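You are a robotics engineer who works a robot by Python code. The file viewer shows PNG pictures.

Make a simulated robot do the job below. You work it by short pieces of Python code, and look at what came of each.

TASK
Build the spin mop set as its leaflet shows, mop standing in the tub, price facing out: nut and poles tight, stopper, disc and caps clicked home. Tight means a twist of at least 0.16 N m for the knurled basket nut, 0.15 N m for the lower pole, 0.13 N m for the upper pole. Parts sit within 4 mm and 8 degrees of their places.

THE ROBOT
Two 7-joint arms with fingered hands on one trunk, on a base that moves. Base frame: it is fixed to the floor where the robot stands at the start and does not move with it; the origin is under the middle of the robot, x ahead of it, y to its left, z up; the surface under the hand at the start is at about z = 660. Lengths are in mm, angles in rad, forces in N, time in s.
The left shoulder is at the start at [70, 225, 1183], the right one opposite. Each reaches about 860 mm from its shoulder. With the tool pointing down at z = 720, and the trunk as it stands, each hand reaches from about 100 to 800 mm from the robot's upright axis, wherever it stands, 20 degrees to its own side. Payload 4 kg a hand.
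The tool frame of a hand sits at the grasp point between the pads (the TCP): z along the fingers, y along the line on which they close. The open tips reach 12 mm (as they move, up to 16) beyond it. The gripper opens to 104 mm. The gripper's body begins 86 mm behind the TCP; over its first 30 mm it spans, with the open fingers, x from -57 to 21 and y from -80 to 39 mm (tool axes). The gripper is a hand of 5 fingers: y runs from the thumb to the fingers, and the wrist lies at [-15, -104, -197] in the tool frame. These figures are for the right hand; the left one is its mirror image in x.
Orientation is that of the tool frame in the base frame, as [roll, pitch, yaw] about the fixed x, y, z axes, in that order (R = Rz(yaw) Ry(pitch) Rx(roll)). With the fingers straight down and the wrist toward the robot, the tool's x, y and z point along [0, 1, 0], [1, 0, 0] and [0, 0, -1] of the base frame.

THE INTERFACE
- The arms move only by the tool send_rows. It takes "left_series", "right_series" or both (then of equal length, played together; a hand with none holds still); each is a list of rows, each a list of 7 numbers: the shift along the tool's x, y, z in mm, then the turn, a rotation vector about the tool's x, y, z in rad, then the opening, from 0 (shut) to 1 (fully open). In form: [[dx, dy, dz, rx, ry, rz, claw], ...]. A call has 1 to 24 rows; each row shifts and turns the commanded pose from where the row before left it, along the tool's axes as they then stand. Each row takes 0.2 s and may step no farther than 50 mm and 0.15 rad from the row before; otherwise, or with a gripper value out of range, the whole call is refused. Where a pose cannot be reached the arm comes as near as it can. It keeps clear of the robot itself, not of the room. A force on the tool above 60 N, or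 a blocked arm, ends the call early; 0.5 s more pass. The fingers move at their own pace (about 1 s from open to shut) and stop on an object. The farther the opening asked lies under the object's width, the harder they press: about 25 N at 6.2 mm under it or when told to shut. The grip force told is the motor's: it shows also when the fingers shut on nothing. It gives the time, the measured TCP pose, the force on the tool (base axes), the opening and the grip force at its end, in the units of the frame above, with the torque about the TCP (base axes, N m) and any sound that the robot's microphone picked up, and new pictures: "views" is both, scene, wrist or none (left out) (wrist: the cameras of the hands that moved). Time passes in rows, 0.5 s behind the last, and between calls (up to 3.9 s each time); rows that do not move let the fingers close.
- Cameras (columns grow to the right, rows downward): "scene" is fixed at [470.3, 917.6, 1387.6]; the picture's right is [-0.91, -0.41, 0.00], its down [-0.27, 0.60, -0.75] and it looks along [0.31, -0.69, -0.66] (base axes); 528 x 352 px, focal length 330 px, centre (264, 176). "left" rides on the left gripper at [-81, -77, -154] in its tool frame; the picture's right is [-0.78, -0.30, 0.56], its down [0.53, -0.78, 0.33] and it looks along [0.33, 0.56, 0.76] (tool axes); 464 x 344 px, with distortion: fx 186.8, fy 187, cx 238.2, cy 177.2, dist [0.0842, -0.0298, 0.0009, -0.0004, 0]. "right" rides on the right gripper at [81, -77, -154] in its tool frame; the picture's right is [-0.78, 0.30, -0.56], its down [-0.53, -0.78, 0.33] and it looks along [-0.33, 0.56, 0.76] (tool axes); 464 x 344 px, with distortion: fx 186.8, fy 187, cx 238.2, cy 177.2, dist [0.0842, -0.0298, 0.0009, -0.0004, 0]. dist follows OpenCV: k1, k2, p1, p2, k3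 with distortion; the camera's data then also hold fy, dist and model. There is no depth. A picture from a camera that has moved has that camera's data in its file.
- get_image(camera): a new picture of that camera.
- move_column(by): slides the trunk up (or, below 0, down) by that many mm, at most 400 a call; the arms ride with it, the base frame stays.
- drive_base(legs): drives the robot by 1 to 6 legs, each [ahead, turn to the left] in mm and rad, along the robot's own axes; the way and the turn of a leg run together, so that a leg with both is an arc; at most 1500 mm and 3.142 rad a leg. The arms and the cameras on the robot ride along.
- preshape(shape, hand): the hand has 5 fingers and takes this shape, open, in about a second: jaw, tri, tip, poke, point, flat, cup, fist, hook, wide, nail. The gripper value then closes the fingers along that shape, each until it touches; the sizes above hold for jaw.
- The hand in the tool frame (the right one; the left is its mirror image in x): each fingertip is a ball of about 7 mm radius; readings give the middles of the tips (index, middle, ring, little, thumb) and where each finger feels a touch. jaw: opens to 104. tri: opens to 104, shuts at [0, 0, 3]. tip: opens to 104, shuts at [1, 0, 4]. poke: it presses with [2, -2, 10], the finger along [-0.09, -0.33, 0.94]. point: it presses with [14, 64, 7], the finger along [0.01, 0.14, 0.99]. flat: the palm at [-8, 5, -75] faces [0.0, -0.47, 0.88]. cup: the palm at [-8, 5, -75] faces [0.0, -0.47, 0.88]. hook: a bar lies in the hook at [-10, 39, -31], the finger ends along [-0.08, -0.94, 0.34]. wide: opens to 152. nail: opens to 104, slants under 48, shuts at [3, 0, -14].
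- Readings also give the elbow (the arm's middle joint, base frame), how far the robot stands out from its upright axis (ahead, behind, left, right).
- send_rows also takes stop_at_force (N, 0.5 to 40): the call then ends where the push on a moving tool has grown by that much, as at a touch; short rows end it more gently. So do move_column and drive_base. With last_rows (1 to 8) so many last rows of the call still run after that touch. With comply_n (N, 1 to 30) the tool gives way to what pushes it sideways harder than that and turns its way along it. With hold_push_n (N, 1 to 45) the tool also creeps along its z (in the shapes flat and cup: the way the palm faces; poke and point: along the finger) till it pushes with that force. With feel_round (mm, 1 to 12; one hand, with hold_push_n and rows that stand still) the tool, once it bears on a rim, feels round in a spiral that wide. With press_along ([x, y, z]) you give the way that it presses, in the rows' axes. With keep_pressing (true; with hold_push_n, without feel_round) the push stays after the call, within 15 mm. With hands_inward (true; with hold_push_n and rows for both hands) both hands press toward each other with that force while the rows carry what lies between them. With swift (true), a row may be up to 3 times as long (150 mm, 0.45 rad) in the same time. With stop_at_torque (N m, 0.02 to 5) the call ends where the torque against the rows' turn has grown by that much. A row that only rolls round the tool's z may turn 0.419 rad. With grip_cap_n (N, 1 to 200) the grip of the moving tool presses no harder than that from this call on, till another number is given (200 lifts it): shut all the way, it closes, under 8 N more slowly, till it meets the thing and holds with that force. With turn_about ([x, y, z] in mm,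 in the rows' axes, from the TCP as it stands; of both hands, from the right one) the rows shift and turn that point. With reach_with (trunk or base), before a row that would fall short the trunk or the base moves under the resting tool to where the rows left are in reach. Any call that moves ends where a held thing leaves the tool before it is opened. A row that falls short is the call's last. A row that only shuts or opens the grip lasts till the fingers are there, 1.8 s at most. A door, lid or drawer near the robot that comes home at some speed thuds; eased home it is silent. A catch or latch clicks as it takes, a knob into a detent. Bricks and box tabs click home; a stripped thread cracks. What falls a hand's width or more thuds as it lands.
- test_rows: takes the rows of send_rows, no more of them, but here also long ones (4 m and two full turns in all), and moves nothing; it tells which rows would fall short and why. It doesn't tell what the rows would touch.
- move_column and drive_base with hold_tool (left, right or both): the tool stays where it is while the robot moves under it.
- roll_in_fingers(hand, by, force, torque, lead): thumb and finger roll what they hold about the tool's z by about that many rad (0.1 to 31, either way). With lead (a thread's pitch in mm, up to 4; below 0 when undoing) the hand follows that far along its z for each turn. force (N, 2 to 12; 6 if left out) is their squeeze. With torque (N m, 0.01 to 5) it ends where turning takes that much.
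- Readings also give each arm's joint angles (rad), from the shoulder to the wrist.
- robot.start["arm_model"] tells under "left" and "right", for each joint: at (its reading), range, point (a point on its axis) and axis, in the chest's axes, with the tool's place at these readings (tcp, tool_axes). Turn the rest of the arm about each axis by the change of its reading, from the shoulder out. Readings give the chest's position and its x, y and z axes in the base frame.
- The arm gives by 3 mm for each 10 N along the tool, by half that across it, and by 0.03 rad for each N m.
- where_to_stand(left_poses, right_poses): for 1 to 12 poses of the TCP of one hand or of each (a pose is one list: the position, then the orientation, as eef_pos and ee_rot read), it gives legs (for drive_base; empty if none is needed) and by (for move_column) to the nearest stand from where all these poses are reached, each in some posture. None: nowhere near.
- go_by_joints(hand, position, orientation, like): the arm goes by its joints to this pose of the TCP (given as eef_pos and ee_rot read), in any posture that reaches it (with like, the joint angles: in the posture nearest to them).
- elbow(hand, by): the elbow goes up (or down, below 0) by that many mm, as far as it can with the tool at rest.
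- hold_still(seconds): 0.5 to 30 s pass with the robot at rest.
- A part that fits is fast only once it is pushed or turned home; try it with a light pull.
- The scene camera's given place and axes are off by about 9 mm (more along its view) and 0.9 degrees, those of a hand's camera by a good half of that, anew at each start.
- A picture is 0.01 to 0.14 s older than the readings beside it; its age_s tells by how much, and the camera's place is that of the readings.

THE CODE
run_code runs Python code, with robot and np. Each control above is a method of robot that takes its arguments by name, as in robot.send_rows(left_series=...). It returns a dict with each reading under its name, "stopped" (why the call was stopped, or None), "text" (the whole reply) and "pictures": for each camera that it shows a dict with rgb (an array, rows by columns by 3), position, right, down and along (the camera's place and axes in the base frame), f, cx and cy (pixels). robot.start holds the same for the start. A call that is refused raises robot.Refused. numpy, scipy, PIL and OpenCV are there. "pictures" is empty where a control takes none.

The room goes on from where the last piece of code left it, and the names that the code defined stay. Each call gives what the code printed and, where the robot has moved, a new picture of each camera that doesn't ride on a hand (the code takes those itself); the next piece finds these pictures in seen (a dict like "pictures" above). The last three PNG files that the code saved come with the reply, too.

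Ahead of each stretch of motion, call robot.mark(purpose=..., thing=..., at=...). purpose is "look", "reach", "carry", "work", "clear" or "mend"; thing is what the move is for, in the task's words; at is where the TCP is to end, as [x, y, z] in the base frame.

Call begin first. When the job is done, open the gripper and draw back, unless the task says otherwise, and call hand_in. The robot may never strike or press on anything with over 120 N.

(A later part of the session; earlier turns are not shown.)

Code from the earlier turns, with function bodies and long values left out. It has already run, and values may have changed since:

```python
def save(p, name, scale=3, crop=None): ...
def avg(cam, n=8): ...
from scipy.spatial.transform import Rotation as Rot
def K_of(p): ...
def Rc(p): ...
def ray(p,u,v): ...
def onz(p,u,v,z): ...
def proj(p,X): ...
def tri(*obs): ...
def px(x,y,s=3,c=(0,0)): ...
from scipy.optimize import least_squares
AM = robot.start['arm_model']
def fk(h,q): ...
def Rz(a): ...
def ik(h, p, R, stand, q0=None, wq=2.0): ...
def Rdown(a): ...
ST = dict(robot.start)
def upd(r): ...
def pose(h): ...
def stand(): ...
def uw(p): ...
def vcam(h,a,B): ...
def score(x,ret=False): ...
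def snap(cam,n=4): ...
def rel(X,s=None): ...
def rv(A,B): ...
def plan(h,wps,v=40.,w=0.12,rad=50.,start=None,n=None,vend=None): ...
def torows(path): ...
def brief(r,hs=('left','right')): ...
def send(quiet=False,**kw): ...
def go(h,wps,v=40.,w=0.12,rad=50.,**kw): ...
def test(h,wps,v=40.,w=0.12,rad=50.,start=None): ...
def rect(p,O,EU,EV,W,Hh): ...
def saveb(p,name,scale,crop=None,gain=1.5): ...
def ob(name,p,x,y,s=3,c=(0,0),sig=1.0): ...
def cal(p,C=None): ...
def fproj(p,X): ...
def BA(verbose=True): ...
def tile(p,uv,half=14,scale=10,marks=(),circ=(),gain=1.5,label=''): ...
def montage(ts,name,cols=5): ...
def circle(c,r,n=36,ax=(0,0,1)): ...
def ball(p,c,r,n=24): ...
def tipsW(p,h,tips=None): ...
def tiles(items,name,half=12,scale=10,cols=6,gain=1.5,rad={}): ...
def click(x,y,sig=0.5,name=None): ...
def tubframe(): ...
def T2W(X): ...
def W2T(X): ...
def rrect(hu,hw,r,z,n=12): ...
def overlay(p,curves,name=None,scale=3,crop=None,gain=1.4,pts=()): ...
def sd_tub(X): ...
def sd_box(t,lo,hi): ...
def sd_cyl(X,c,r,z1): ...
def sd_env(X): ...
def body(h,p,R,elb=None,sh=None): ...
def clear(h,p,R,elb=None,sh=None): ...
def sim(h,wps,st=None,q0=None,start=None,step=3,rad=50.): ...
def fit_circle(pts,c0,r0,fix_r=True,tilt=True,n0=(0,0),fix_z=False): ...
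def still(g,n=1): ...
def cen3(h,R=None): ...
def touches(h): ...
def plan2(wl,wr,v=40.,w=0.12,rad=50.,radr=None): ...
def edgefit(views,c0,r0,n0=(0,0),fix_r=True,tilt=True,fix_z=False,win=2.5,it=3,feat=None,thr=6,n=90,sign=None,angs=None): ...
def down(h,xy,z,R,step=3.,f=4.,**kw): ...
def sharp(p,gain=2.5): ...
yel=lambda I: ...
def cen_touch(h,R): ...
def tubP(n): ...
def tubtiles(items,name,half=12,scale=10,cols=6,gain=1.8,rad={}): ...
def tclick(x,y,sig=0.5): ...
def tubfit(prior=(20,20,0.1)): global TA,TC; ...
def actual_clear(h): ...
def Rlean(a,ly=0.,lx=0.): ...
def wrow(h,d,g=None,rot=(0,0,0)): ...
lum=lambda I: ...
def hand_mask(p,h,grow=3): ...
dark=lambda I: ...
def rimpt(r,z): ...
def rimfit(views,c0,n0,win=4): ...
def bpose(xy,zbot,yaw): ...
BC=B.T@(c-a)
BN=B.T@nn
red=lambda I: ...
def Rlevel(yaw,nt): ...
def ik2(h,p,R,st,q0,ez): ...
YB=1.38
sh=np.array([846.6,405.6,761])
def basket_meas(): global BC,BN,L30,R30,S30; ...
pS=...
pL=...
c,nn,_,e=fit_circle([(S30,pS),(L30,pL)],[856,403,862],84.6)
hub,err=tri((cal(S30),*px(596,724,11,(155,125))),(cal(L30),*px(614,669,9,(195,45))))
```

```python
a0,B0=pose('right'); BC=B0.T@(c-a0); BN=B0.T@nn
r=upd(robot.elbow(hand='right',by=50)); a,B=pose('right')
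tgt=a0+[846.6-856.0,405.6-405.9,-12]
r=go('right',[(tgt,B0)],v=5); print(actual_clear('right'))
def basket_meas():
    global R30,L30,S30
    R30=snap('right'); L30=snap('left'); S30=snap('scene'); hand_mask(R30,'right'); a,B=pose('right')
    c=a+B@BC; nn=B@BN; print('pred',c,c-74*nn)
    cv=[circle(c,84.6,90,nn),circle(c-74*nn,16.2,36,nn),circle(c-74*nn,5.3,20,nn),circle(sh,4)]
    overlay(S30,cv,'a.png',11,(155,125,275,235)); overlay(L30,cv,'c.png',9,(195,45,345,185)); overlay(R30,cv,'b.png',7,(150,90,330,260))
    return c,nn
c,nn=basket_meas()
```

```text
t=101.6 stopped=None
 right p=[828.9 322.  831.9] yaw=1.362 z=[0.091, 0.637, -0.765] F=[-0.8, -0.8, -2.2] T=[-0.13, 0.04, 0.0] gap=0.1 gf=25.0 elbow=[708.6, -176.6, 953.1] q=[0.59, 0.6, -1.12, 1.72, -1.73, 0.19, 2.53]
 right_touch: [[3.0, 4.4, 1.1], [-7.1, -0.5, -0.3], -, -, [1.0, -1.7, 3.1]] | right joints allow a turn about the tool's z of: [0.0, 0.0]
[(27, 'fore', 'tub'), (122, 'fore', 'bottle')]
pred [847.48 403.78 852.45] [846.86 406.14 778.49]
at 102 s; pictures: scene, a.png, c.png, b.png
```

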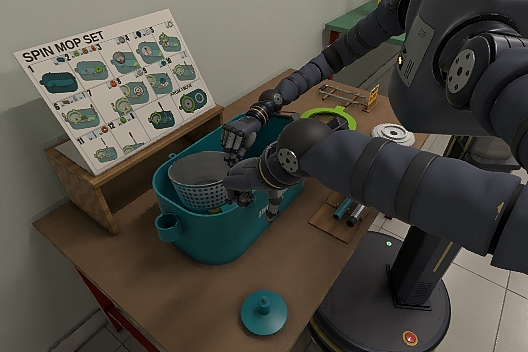

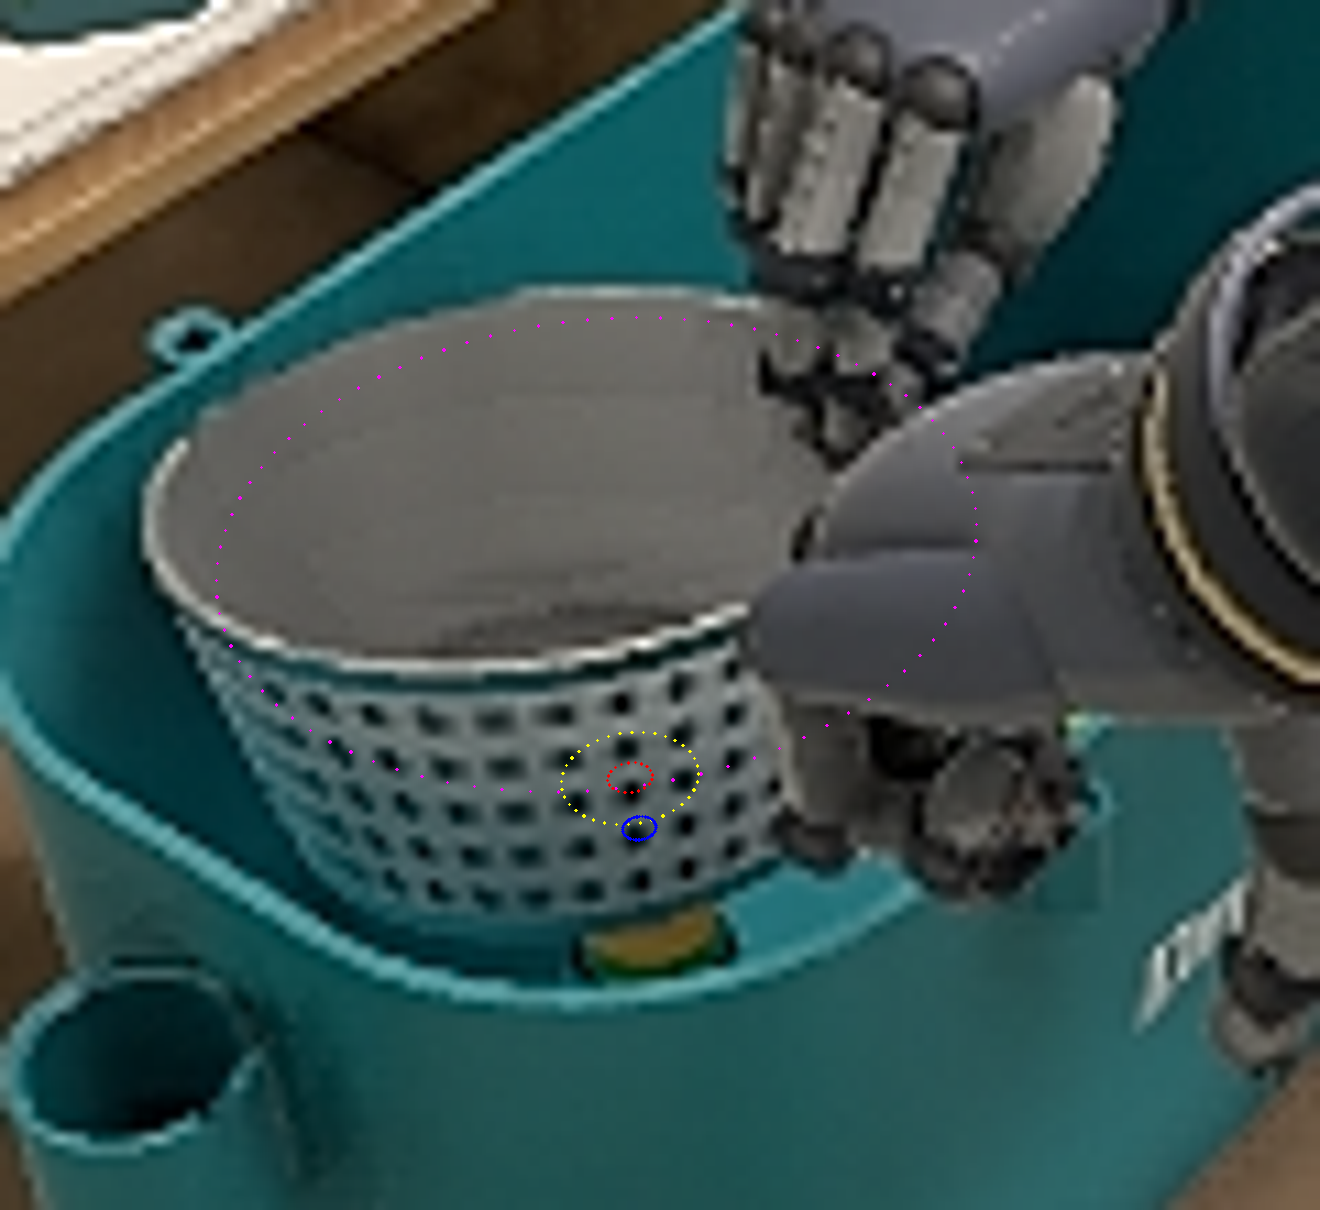

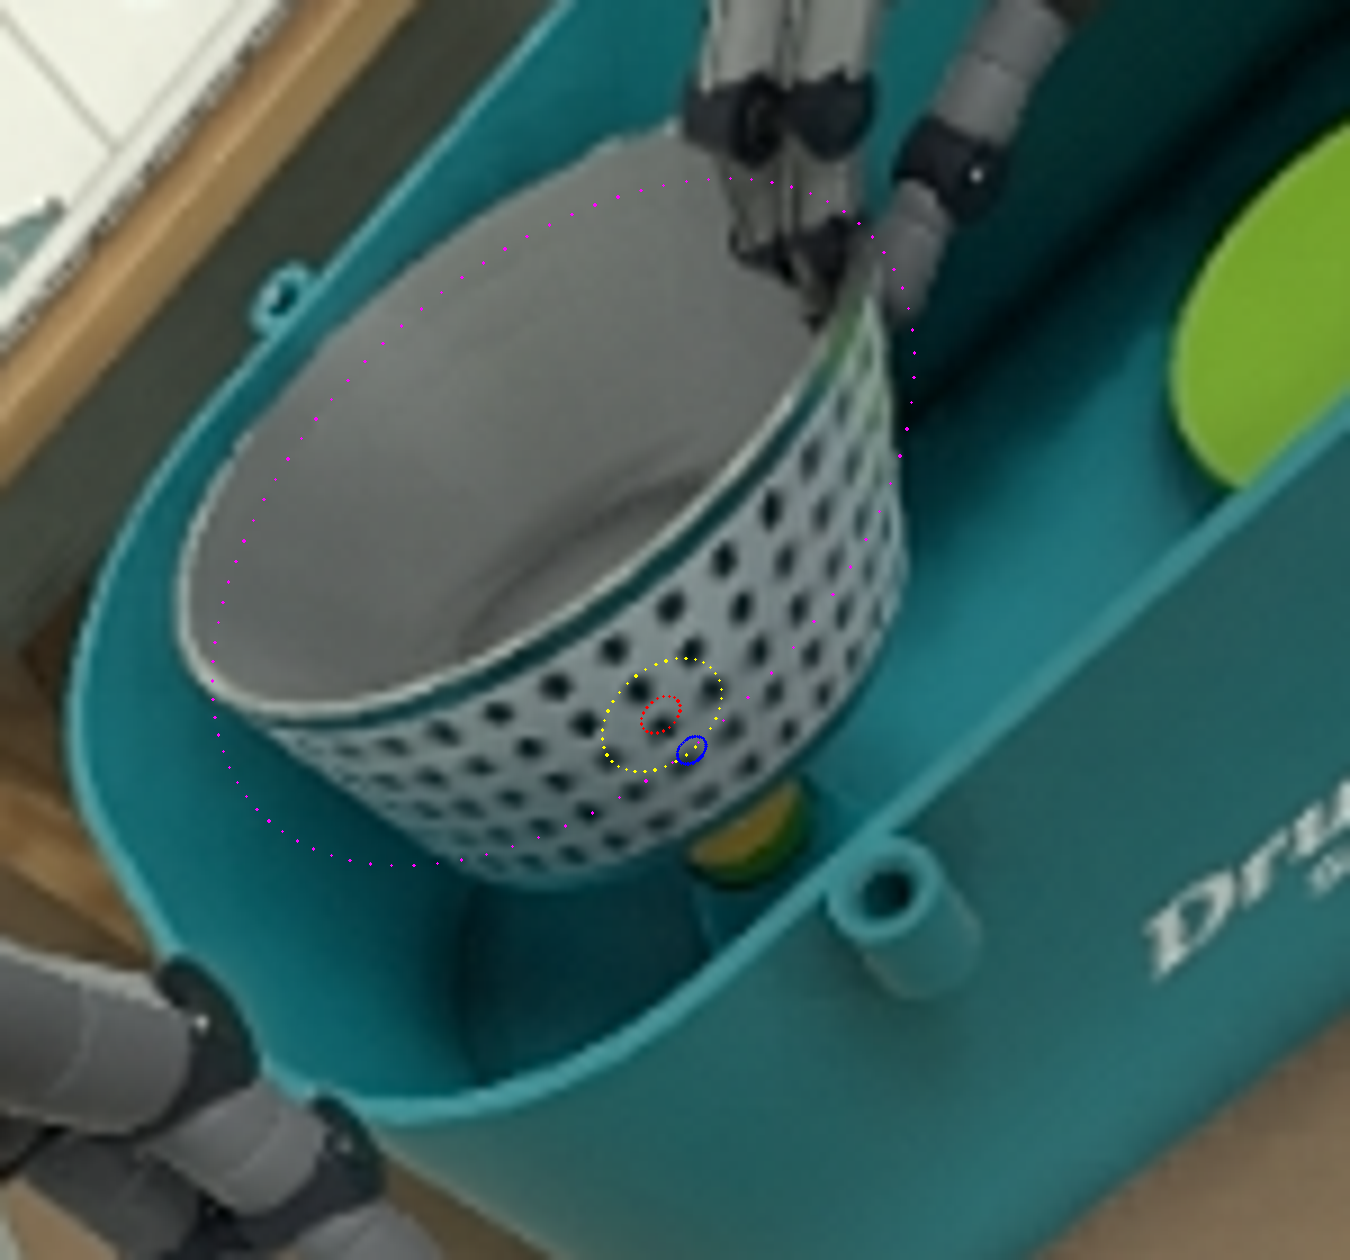

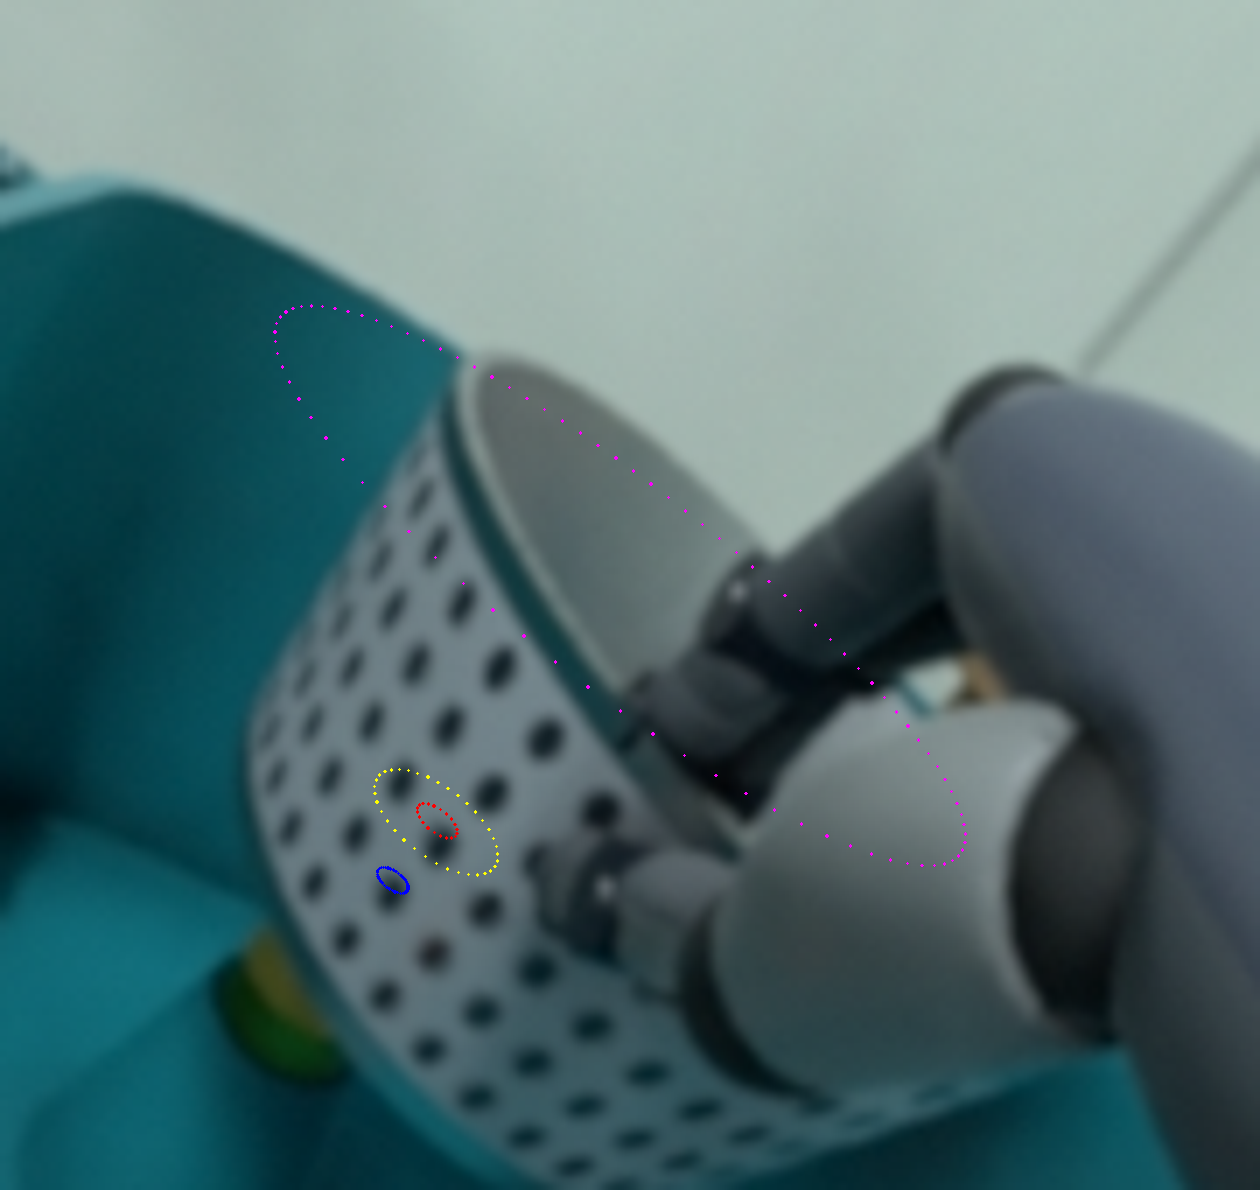

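```python
Rprev=R30
c,nn=basket_meas()
print(np.abs(R30['rgb']-Rprev['rgb']).mean())
```

```text
pred [847.48 403.78 852.45] [846.86 406.14 778.49]
0.625175421010425
at 102 s; pictures: a.png, c.png, b.png
```

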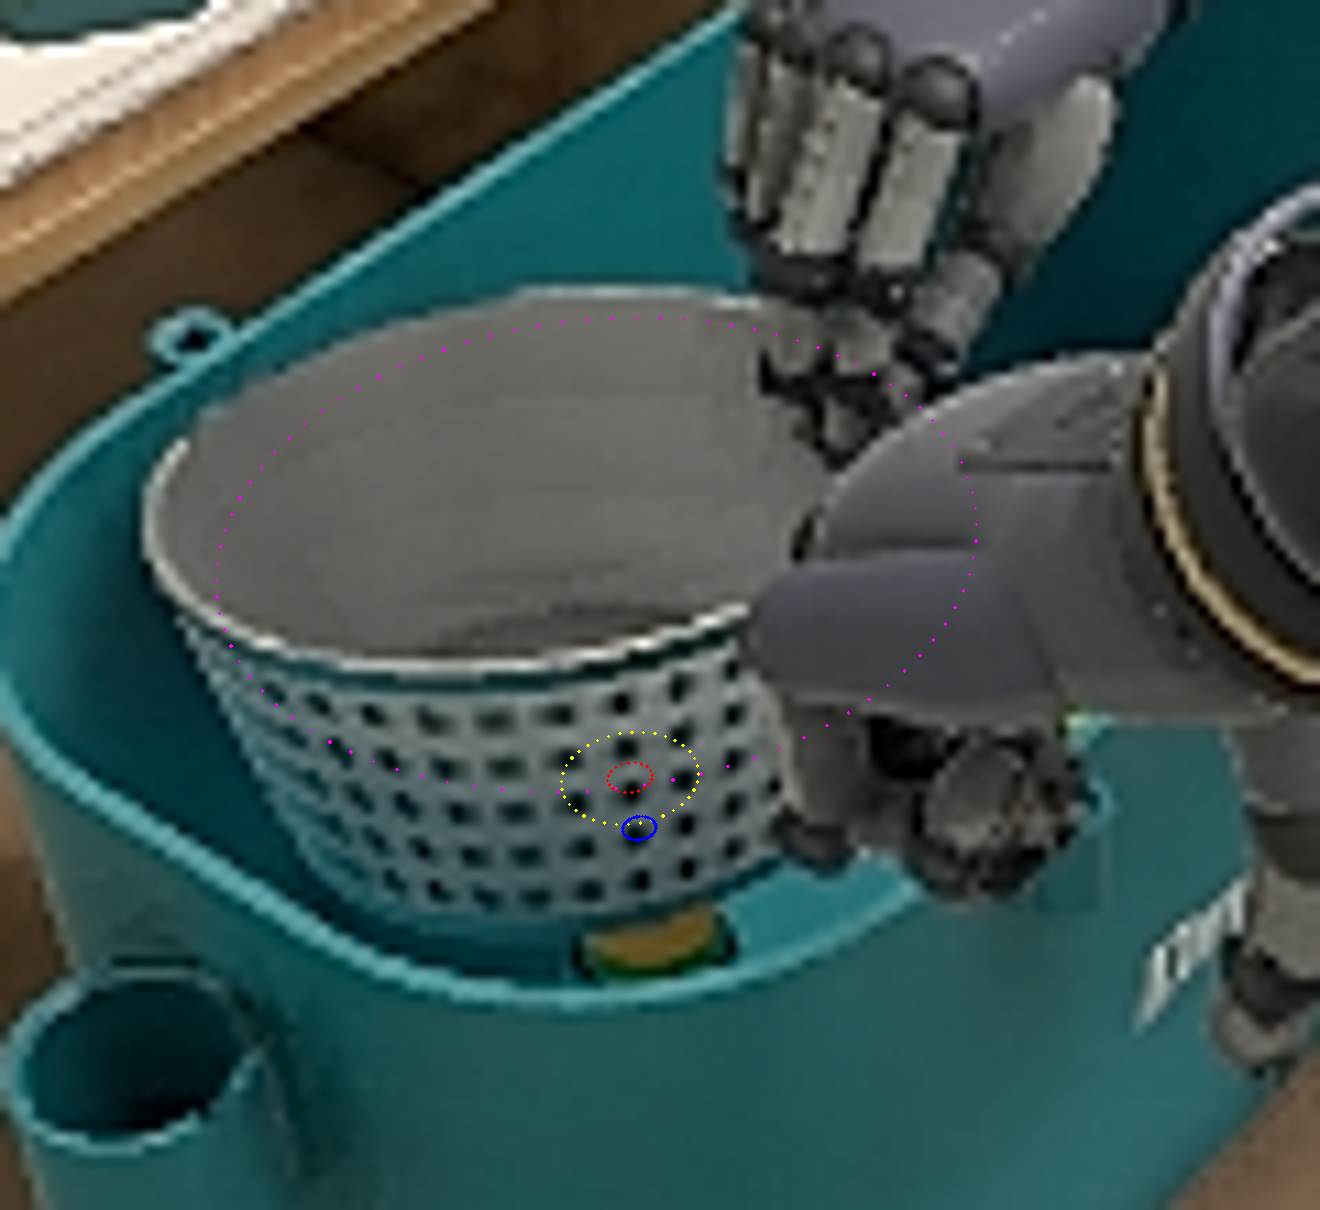

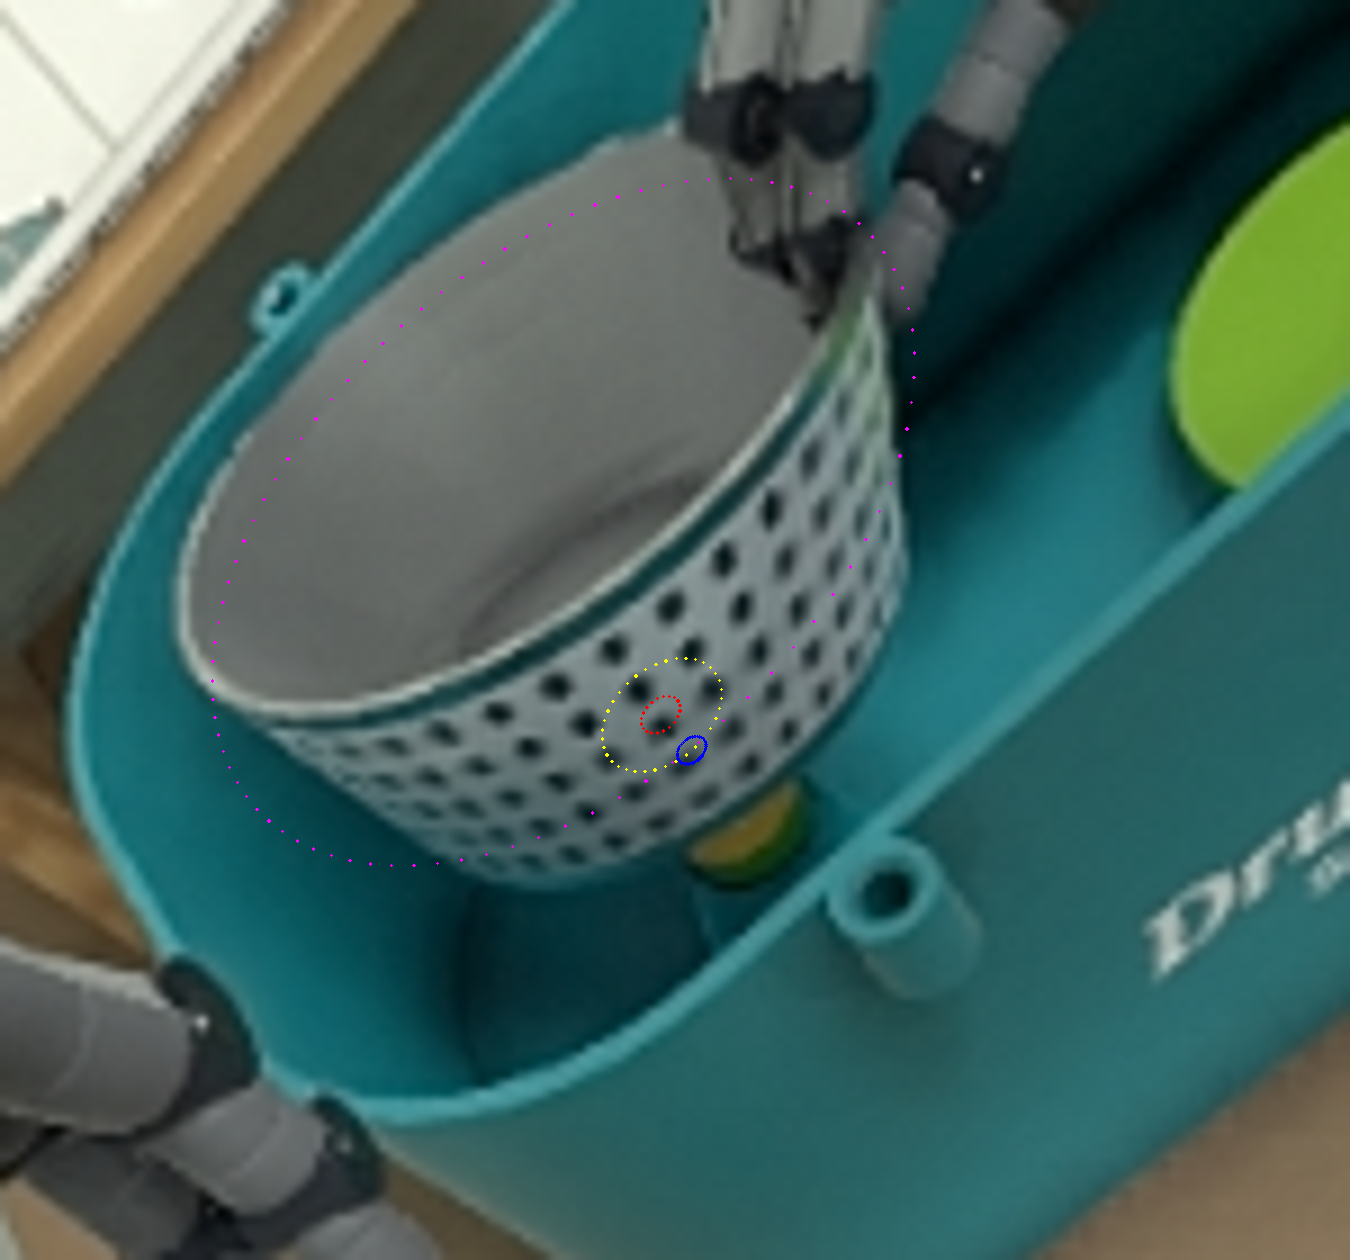

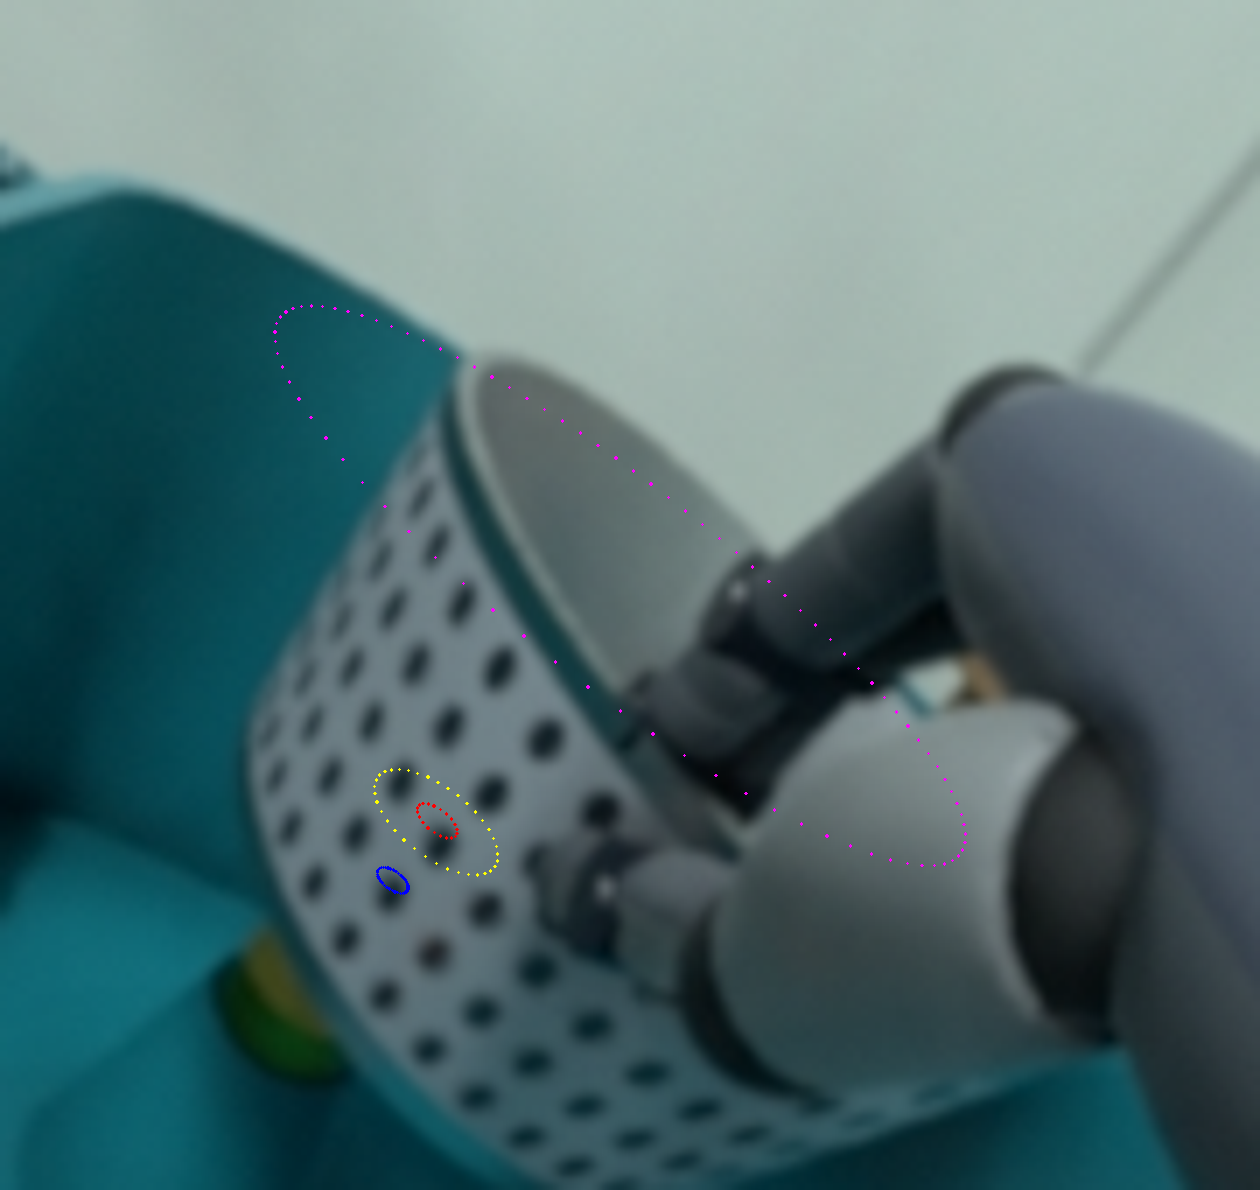

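```python
pS=np.array([px(x,y,11,(155,125)) for x,y in [(162,520),(215,420),(380,335),(540,300),(680,298),(220,612),(340,652),(500,658),(680,622)]])
pL=np.array([px(x,y,9,(195,45)) for x,y in [(192,600),(245,450),(350,335),(480,220),(640,142),(790,390),(680,515),(520,635),(340,703),(235,682)]])
pR=np.array([px(x,y,7,(150,90)) for x,y in [(500,360),(475,400),(505,500),(600,660),(580,398),(700,495)]])
c,nn,_,e=fit_circle([(S30,pS),(L30,pL),(R30,pR)],[872,398,855],84.6,n0=(0.2,-0.1)); print(c,np.round(nn,3).tolist(),e,'bottom',c-85*nn,W2T(c))
a,B=pose('right'); print('tool',B.T@(c-a),B.T@nn,'before',BC,BN)
print('rim to tub',sd_tub(circle(c,88.5,60,nn)).min())
# basket frame: e1 from the right pinch to the centre
pr_=a+B@[0,0,3]; e1=(c-pr_)-((c-pr_)@nn)*nn; print('pinch radius',np.linalg.norm(e1),'depth',(c-pr_)@nn); e1/=np.linalg.norm(e1); e2=np.cross(nn,e1)
Fb=np.column_stack([e1,e2,nn])
def lgrasp(Fb,c,phi,r,depth,tau=0.23):
    Rl=Fb@Rlean(phi+np.pi,0,-tau); return c+Fb@[r*np.cos(phi),r*np.sin(phi),-depth]-Rl@[0,0,3],Rl
for phi in (0,0.2,0.4):
    p,R=lgrasp(Fb,c,phi,82.7,15); q,e,pts=ik('left',p,R,stand(),ST['left_joint angles']); print(phi,p,W2T(p),q,e,pts[3],clear('left',p,R,pts[3],pts[1]),'thumb',sd_tub((p+np.array([[0,-25,3],[0,-32,-15],[0,-40,-35]])@R.T)))
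```

```text
[878.17 385.83 851.78] [0.135, -0.131, 0.982] 1.098662986757083 bottom [866.68 397.   768.31] [ 34.19  96.4  851.78]
tool [-36.32  68.43  29.92] [-0.12  0.55 -0.82] before [-2.91 77.45 38.07] [ 0.02  0.62 -0.78]
rim to tub -1.0439668812872895
pinch radius 79.47128237253062 depth 20.2632079319976
0 [925.07 455.18 842.31] [ 66.15 173.78 842.31] [ 1.32 -0.01 -1.    0.13  1.45 -1.95 -2.25] 79.01797230074065 [ 664.1   443.34 1109.85] [(25, 'palm', 'tub'), (51, 'wrist', 'leaf')] thumb [17.66  7.23 20.18]
0.2 [910.82 463.23 845.35] [ 50.57 178.79 845.35] [-1.13  2.55  0.62  1.45  2.84 -1.09 -2.06] 185.0923484320553 [ 542.37  608.5  1286.31] [(31, 'palm', 'tub'), (88, 'palm', 'stand')] thumb [21.26 13.02 24.92]
0.4 [895.2  468.27 848.18] [ 34.25 180.57 848.18] [ 1.29  0.07 -0.73  0.13  1.34 -1.84 -1.99] 24.638461557642227 [ 654.19  471.03 1105.83] [(38, 'palm', 'tub'), (84, 'palm', 'holder')] thumb [22.52 17.04 29.44]
at 102 s; pictures: none, as the robot has not moved
```

```python
hd=np.arctan2(e1[1],e1[0]); phi=1.45-hd; print(hd,phi)
lp_b=np.array([82.9*np.cos(phi),82.9*np.sin(phi),-15]); lp=c+Fb@lp_b
RL=Rlean(1.68-np.pi,0,-0.12); pl_=lp-RL@[0,0,3]; print(lp,W2T(lp))
wl=[([770,530,950],Rlean(-0.95,0,-0.06),0.42),(pl_+[-8,10,85],RL,0.42),(pl_+[2,2,30],RL,0.42),(pl_,RL,0.42)]
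sim('left',wl,rad=25,step=2); test('left',wl)
```

```text
0.9492508282076716 0.5007491717923284
[886.56 469.49 846.56] [ 25.54 180.03 846.56]
[650. 540. 951.] e=0 [ 0.12  1.62 -0.27  2.25  1.52 -0.77 -0.  ] elb [ 263.  676. 1196.] [(158, 'palm', 'tub'), (235, 'palm', 'holder')]
[682. 537. 950.] e=0 [ 0.35  1.32 -0.34  2.13  1.53 -1.07 -0.24] elb [ 296.  675. 1105.] [(146, 'palm', 'tub'), (215, 'palm', 'holder')]
[728. 533. 950.] e=0 [ 0.59  1.07 -0.45  1.91  1.58 -1.28 -0.53] elb [ 362.  664. 1055.] [(135, 'palm', 'tub'), (191, 'palm', 'holder')]
[776. 527. 949.] e=0 [ 0.77  0.88 -0.54  1.66  1.62 -1.45 -0.8 ] elb [ 429.  646. 1038.] [(131, 'palm', 'tub'), (173, 'palm', 'holder')]
[825. 505. 942.] e=0 [ 0.93  0.67 -0.63  1.38  1.63 -1.58 -1.06] elb [ 500.  617. 1037.] [(126, 'palm', 'tub'), (160, 'palm', 'holder')]
[875. 481. 929.] e=0 [ 1.09  0.45 -0.72  0.99  1.62 -1.69 -1.37] elb [ 571.  573. 1057.] [(116, 'palm', 'tub'), (150, 'palm', 'holder')]
[887. 471. 860.] e=0 [ 1.05  0.37 -0.75  0.82  1.58 -1.61 -1.53] elb [ 582.  550. 1040.] [(53, 'palm', 'tub'), (90, 'palm', 'holder')]
[887. 470. 850.] e=0 [ 1.04  0.37 -0.76  0.8   1.58 -1.6  -1.55] elb [ 581.  548. 1036.] [(44, 'palm', 'tub'), (80, 'palm', 'holder')]
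every row is in reach
left fingertips at the last pose, as now bent (base frame): [[881.0, 440.0, 850.0], [897.0, 441.0, 850.0], [910.0, 486.0, 904.0], [920.0, 489.0, 910.0], [883.0, 499.0, 843.0]]
at 102 s; pictures: scene
```

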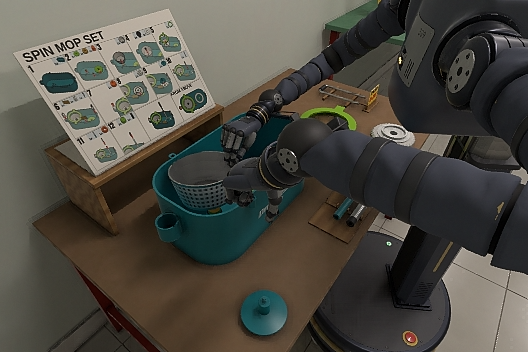

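```python
robot.mark(purpose='mend',thing='basket, second hold on its far rim',at=list(pl_))
r=go('left',wl[:2]+[(pl_+[2,2,36],RL,0.42)],rad=25)
L31=snap('left'); R31=snap('right'); S31=snap('scene')
cv=[circle(c,84.6,90,nn),circle(c-74*nn,16.2,36,nn),circle(c-74*nn,5.3,20,nn),tipsW(L31,'left',ST['left_fingertips'])]
overlay(L31,cv,'a.png',3); overlay(R31,cv,'b.png',3); print(ST['right_touch'],ST['right_contact_force'])
```

```text
t=104.6 stopped=None
 left p=[889.8 471.3 886.3] yaw=-1.465 z=[0.014, -0.12, -0.993] F=[0.6, 0.0, 0.2] T=[-0.1, -0.01, -0.02] gap=43.6 gf=0.1 elbow=[579.8, 557.8, 1045.0] q=[1.08, 0.39, -0.74, 0.86, 1.59, -1.64, -1.49]
 right_touch: [[3.9, -2.8, -0.9], [-11.0, 4.6, 2.5], -, -, [-8.4, 2.6, 2.0]] | left joints allow a turn about the tool's z of: [0.524, -4.189]
[[3.9, -2.8, -0.9], [-11.0, 4.6, 2.5], None, None, [-8.4, 2.6, 2.0]] [1.5, -0.5, -0.3]
at 105 s; pictures: scene, a.png, b.png
```

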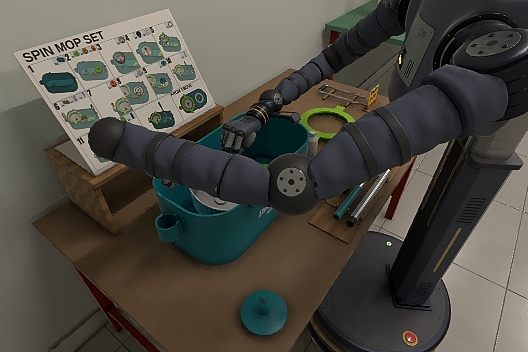

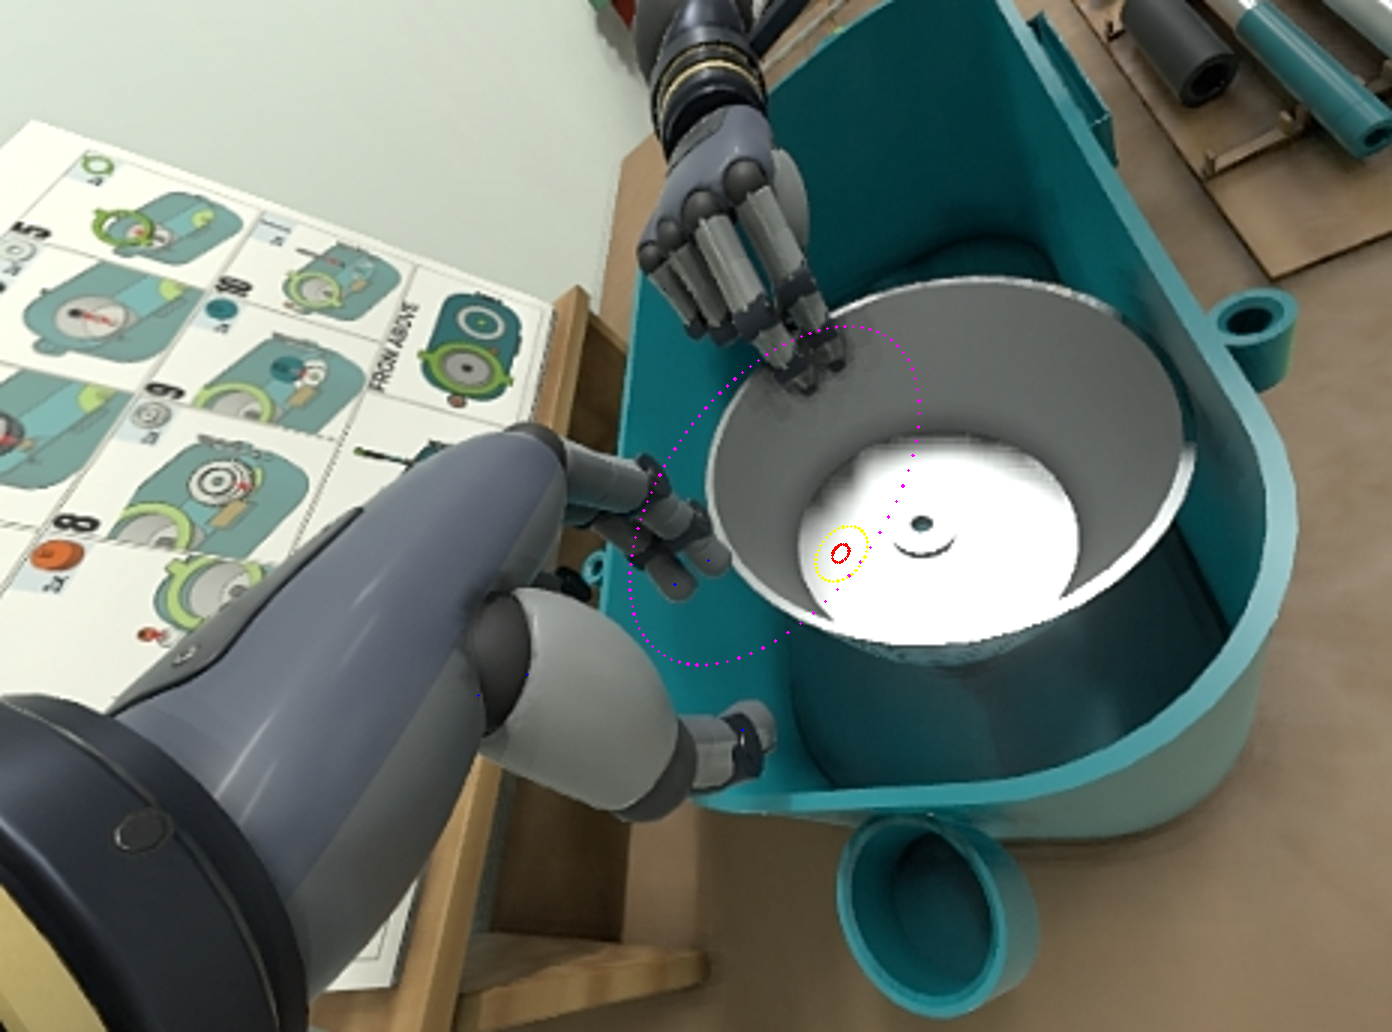

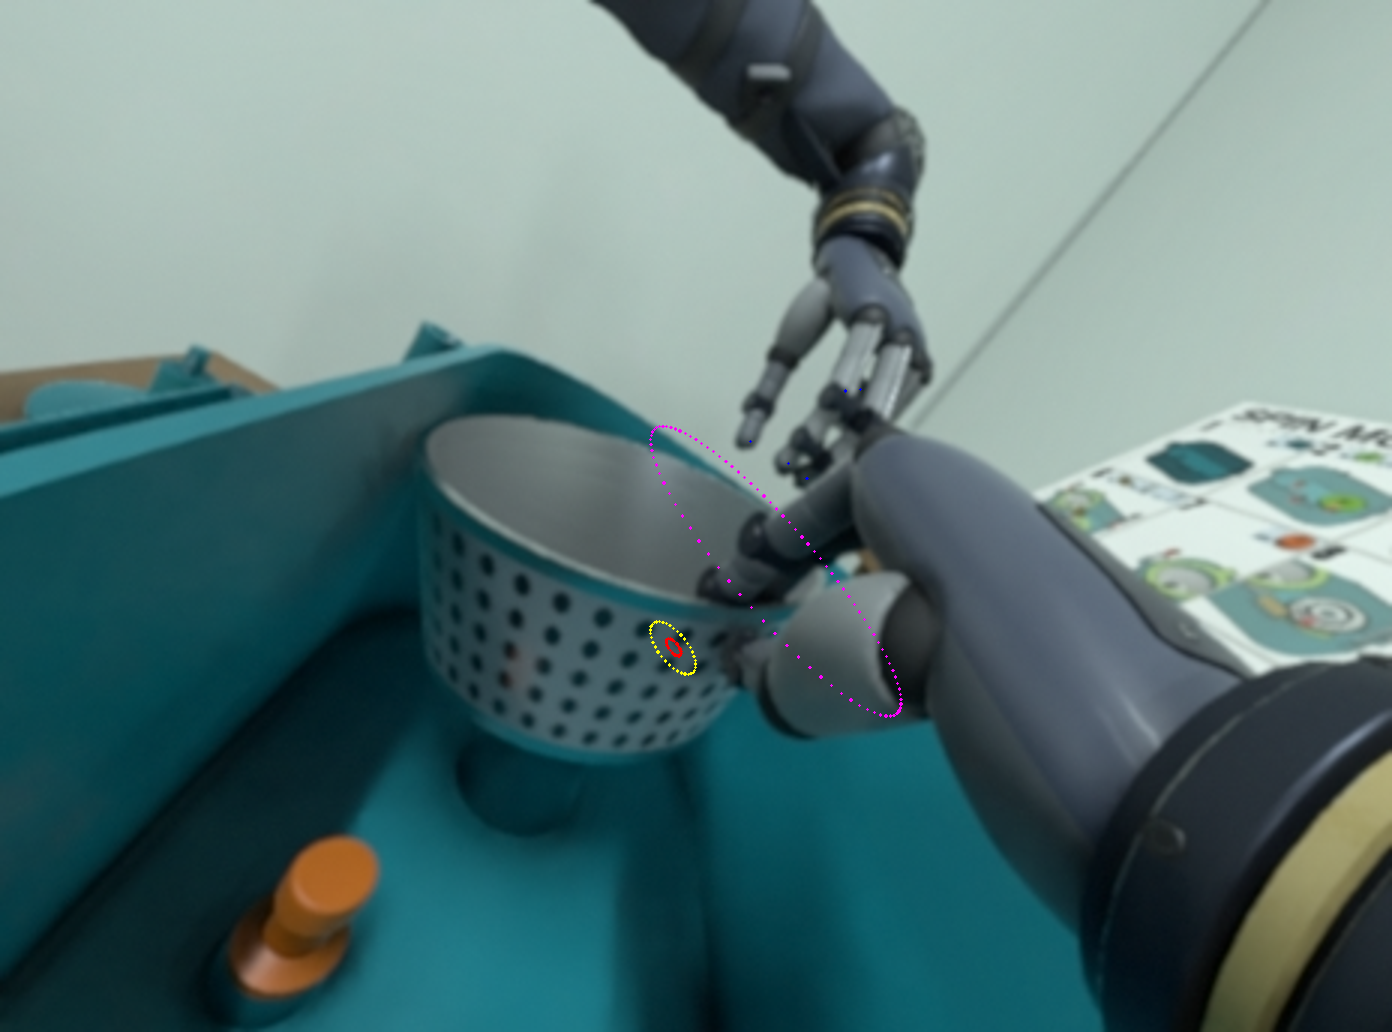

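```python
pL=np.array([px(x,y) for x,y in [(716,480),(740,410),(880,300),(980,286),(1090,310),(1165,385),(1180,455),(1140,540),(1040,610),(920,638),(800,605),(735,550)]])
pR=np.array([px(x,y) for x,y in [(430,445),(480,418),(580,430),(700,472),(460,492),(560,555),(660,592)]])
c,nn,_,e=fit_circle([(L31,pL),(R31,pR)],[815,400,845],84.6,n0=(-0.2,0.1)); print(c,np.round(nn,3).tolist(),e,'bottom',c-85*nn,W2T(c))
print('tip to bottom plane',(sh-(c-85*nn))@nn,'rim to tub',sd_tub(circle(c,88.5,60,nn)).min(),'hub',onz(cal(L31),*px(922,523),(c-74*nn)[2]))
print(ST['right_fingertips'])
r=send(right=still(0.0,4),grip_cap_n=9); print(ST['right_fingertips'])
L32=snap('left',2); R32=snap('right',2)
cv=[circle(c,84.6,90,nn),circle(c-74*nn,16.2,36,nn),circle(c-74*nn,5.3,20,nn),circle(sh,4)]
overlay(L32,cv,'a.png',3,gain=1.0); overlay(R32,cv,'b.png',3)
```

```text
[808.7  399.22 840.44] [-0.242, 0.031, 0.97] 1.6895027267716176 bottom [829.27 396.62 758.01] [-36.55  95.51 840.44]
tip to bottom plane -1.0193480278429579 rim to tub -1.8897790245455042 hub [826.13 394.52 768.68]
[[7.1, -0.1, 1.8], [-9.3, 6.8, 4.5], [-24.9, -4.5, -66.4], [-36.7, -6.2, -70.5], [-10.9, -0.8, -0.3]]
t=105.9 stopped=None
 right p=[829.4 321.5 832.5] yaw=1.364 z=[0.089, 0.638, -0.765] F=[0.6, 0.2, -1.7] T=[-0.1, 0.04, 0.02] gap=0.1 gf=9.5 elbow=[709.8, -177.4, 951.9] q=[0.59, 0.6, -1.12, 1.72, -1.72, 0.18, 2.53]
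 right_touch: [[9.4, 2.8, 0.7], [-8.1, -1.3, 1.0], -, -, [3.6, -2.9, 5.2]] | right joints allow a turn about the tool's z of: [0.0, 0.0]
[[9.4, 6.9, 3.7], [-9.1, 3.0, 3.3], [-24.9, -4.5, -66.4], [-36.7, -6.2, -70.5], [4.5, -7.3, 3.3]]
at 106 s; pictures: scene, a.png, b.png
```

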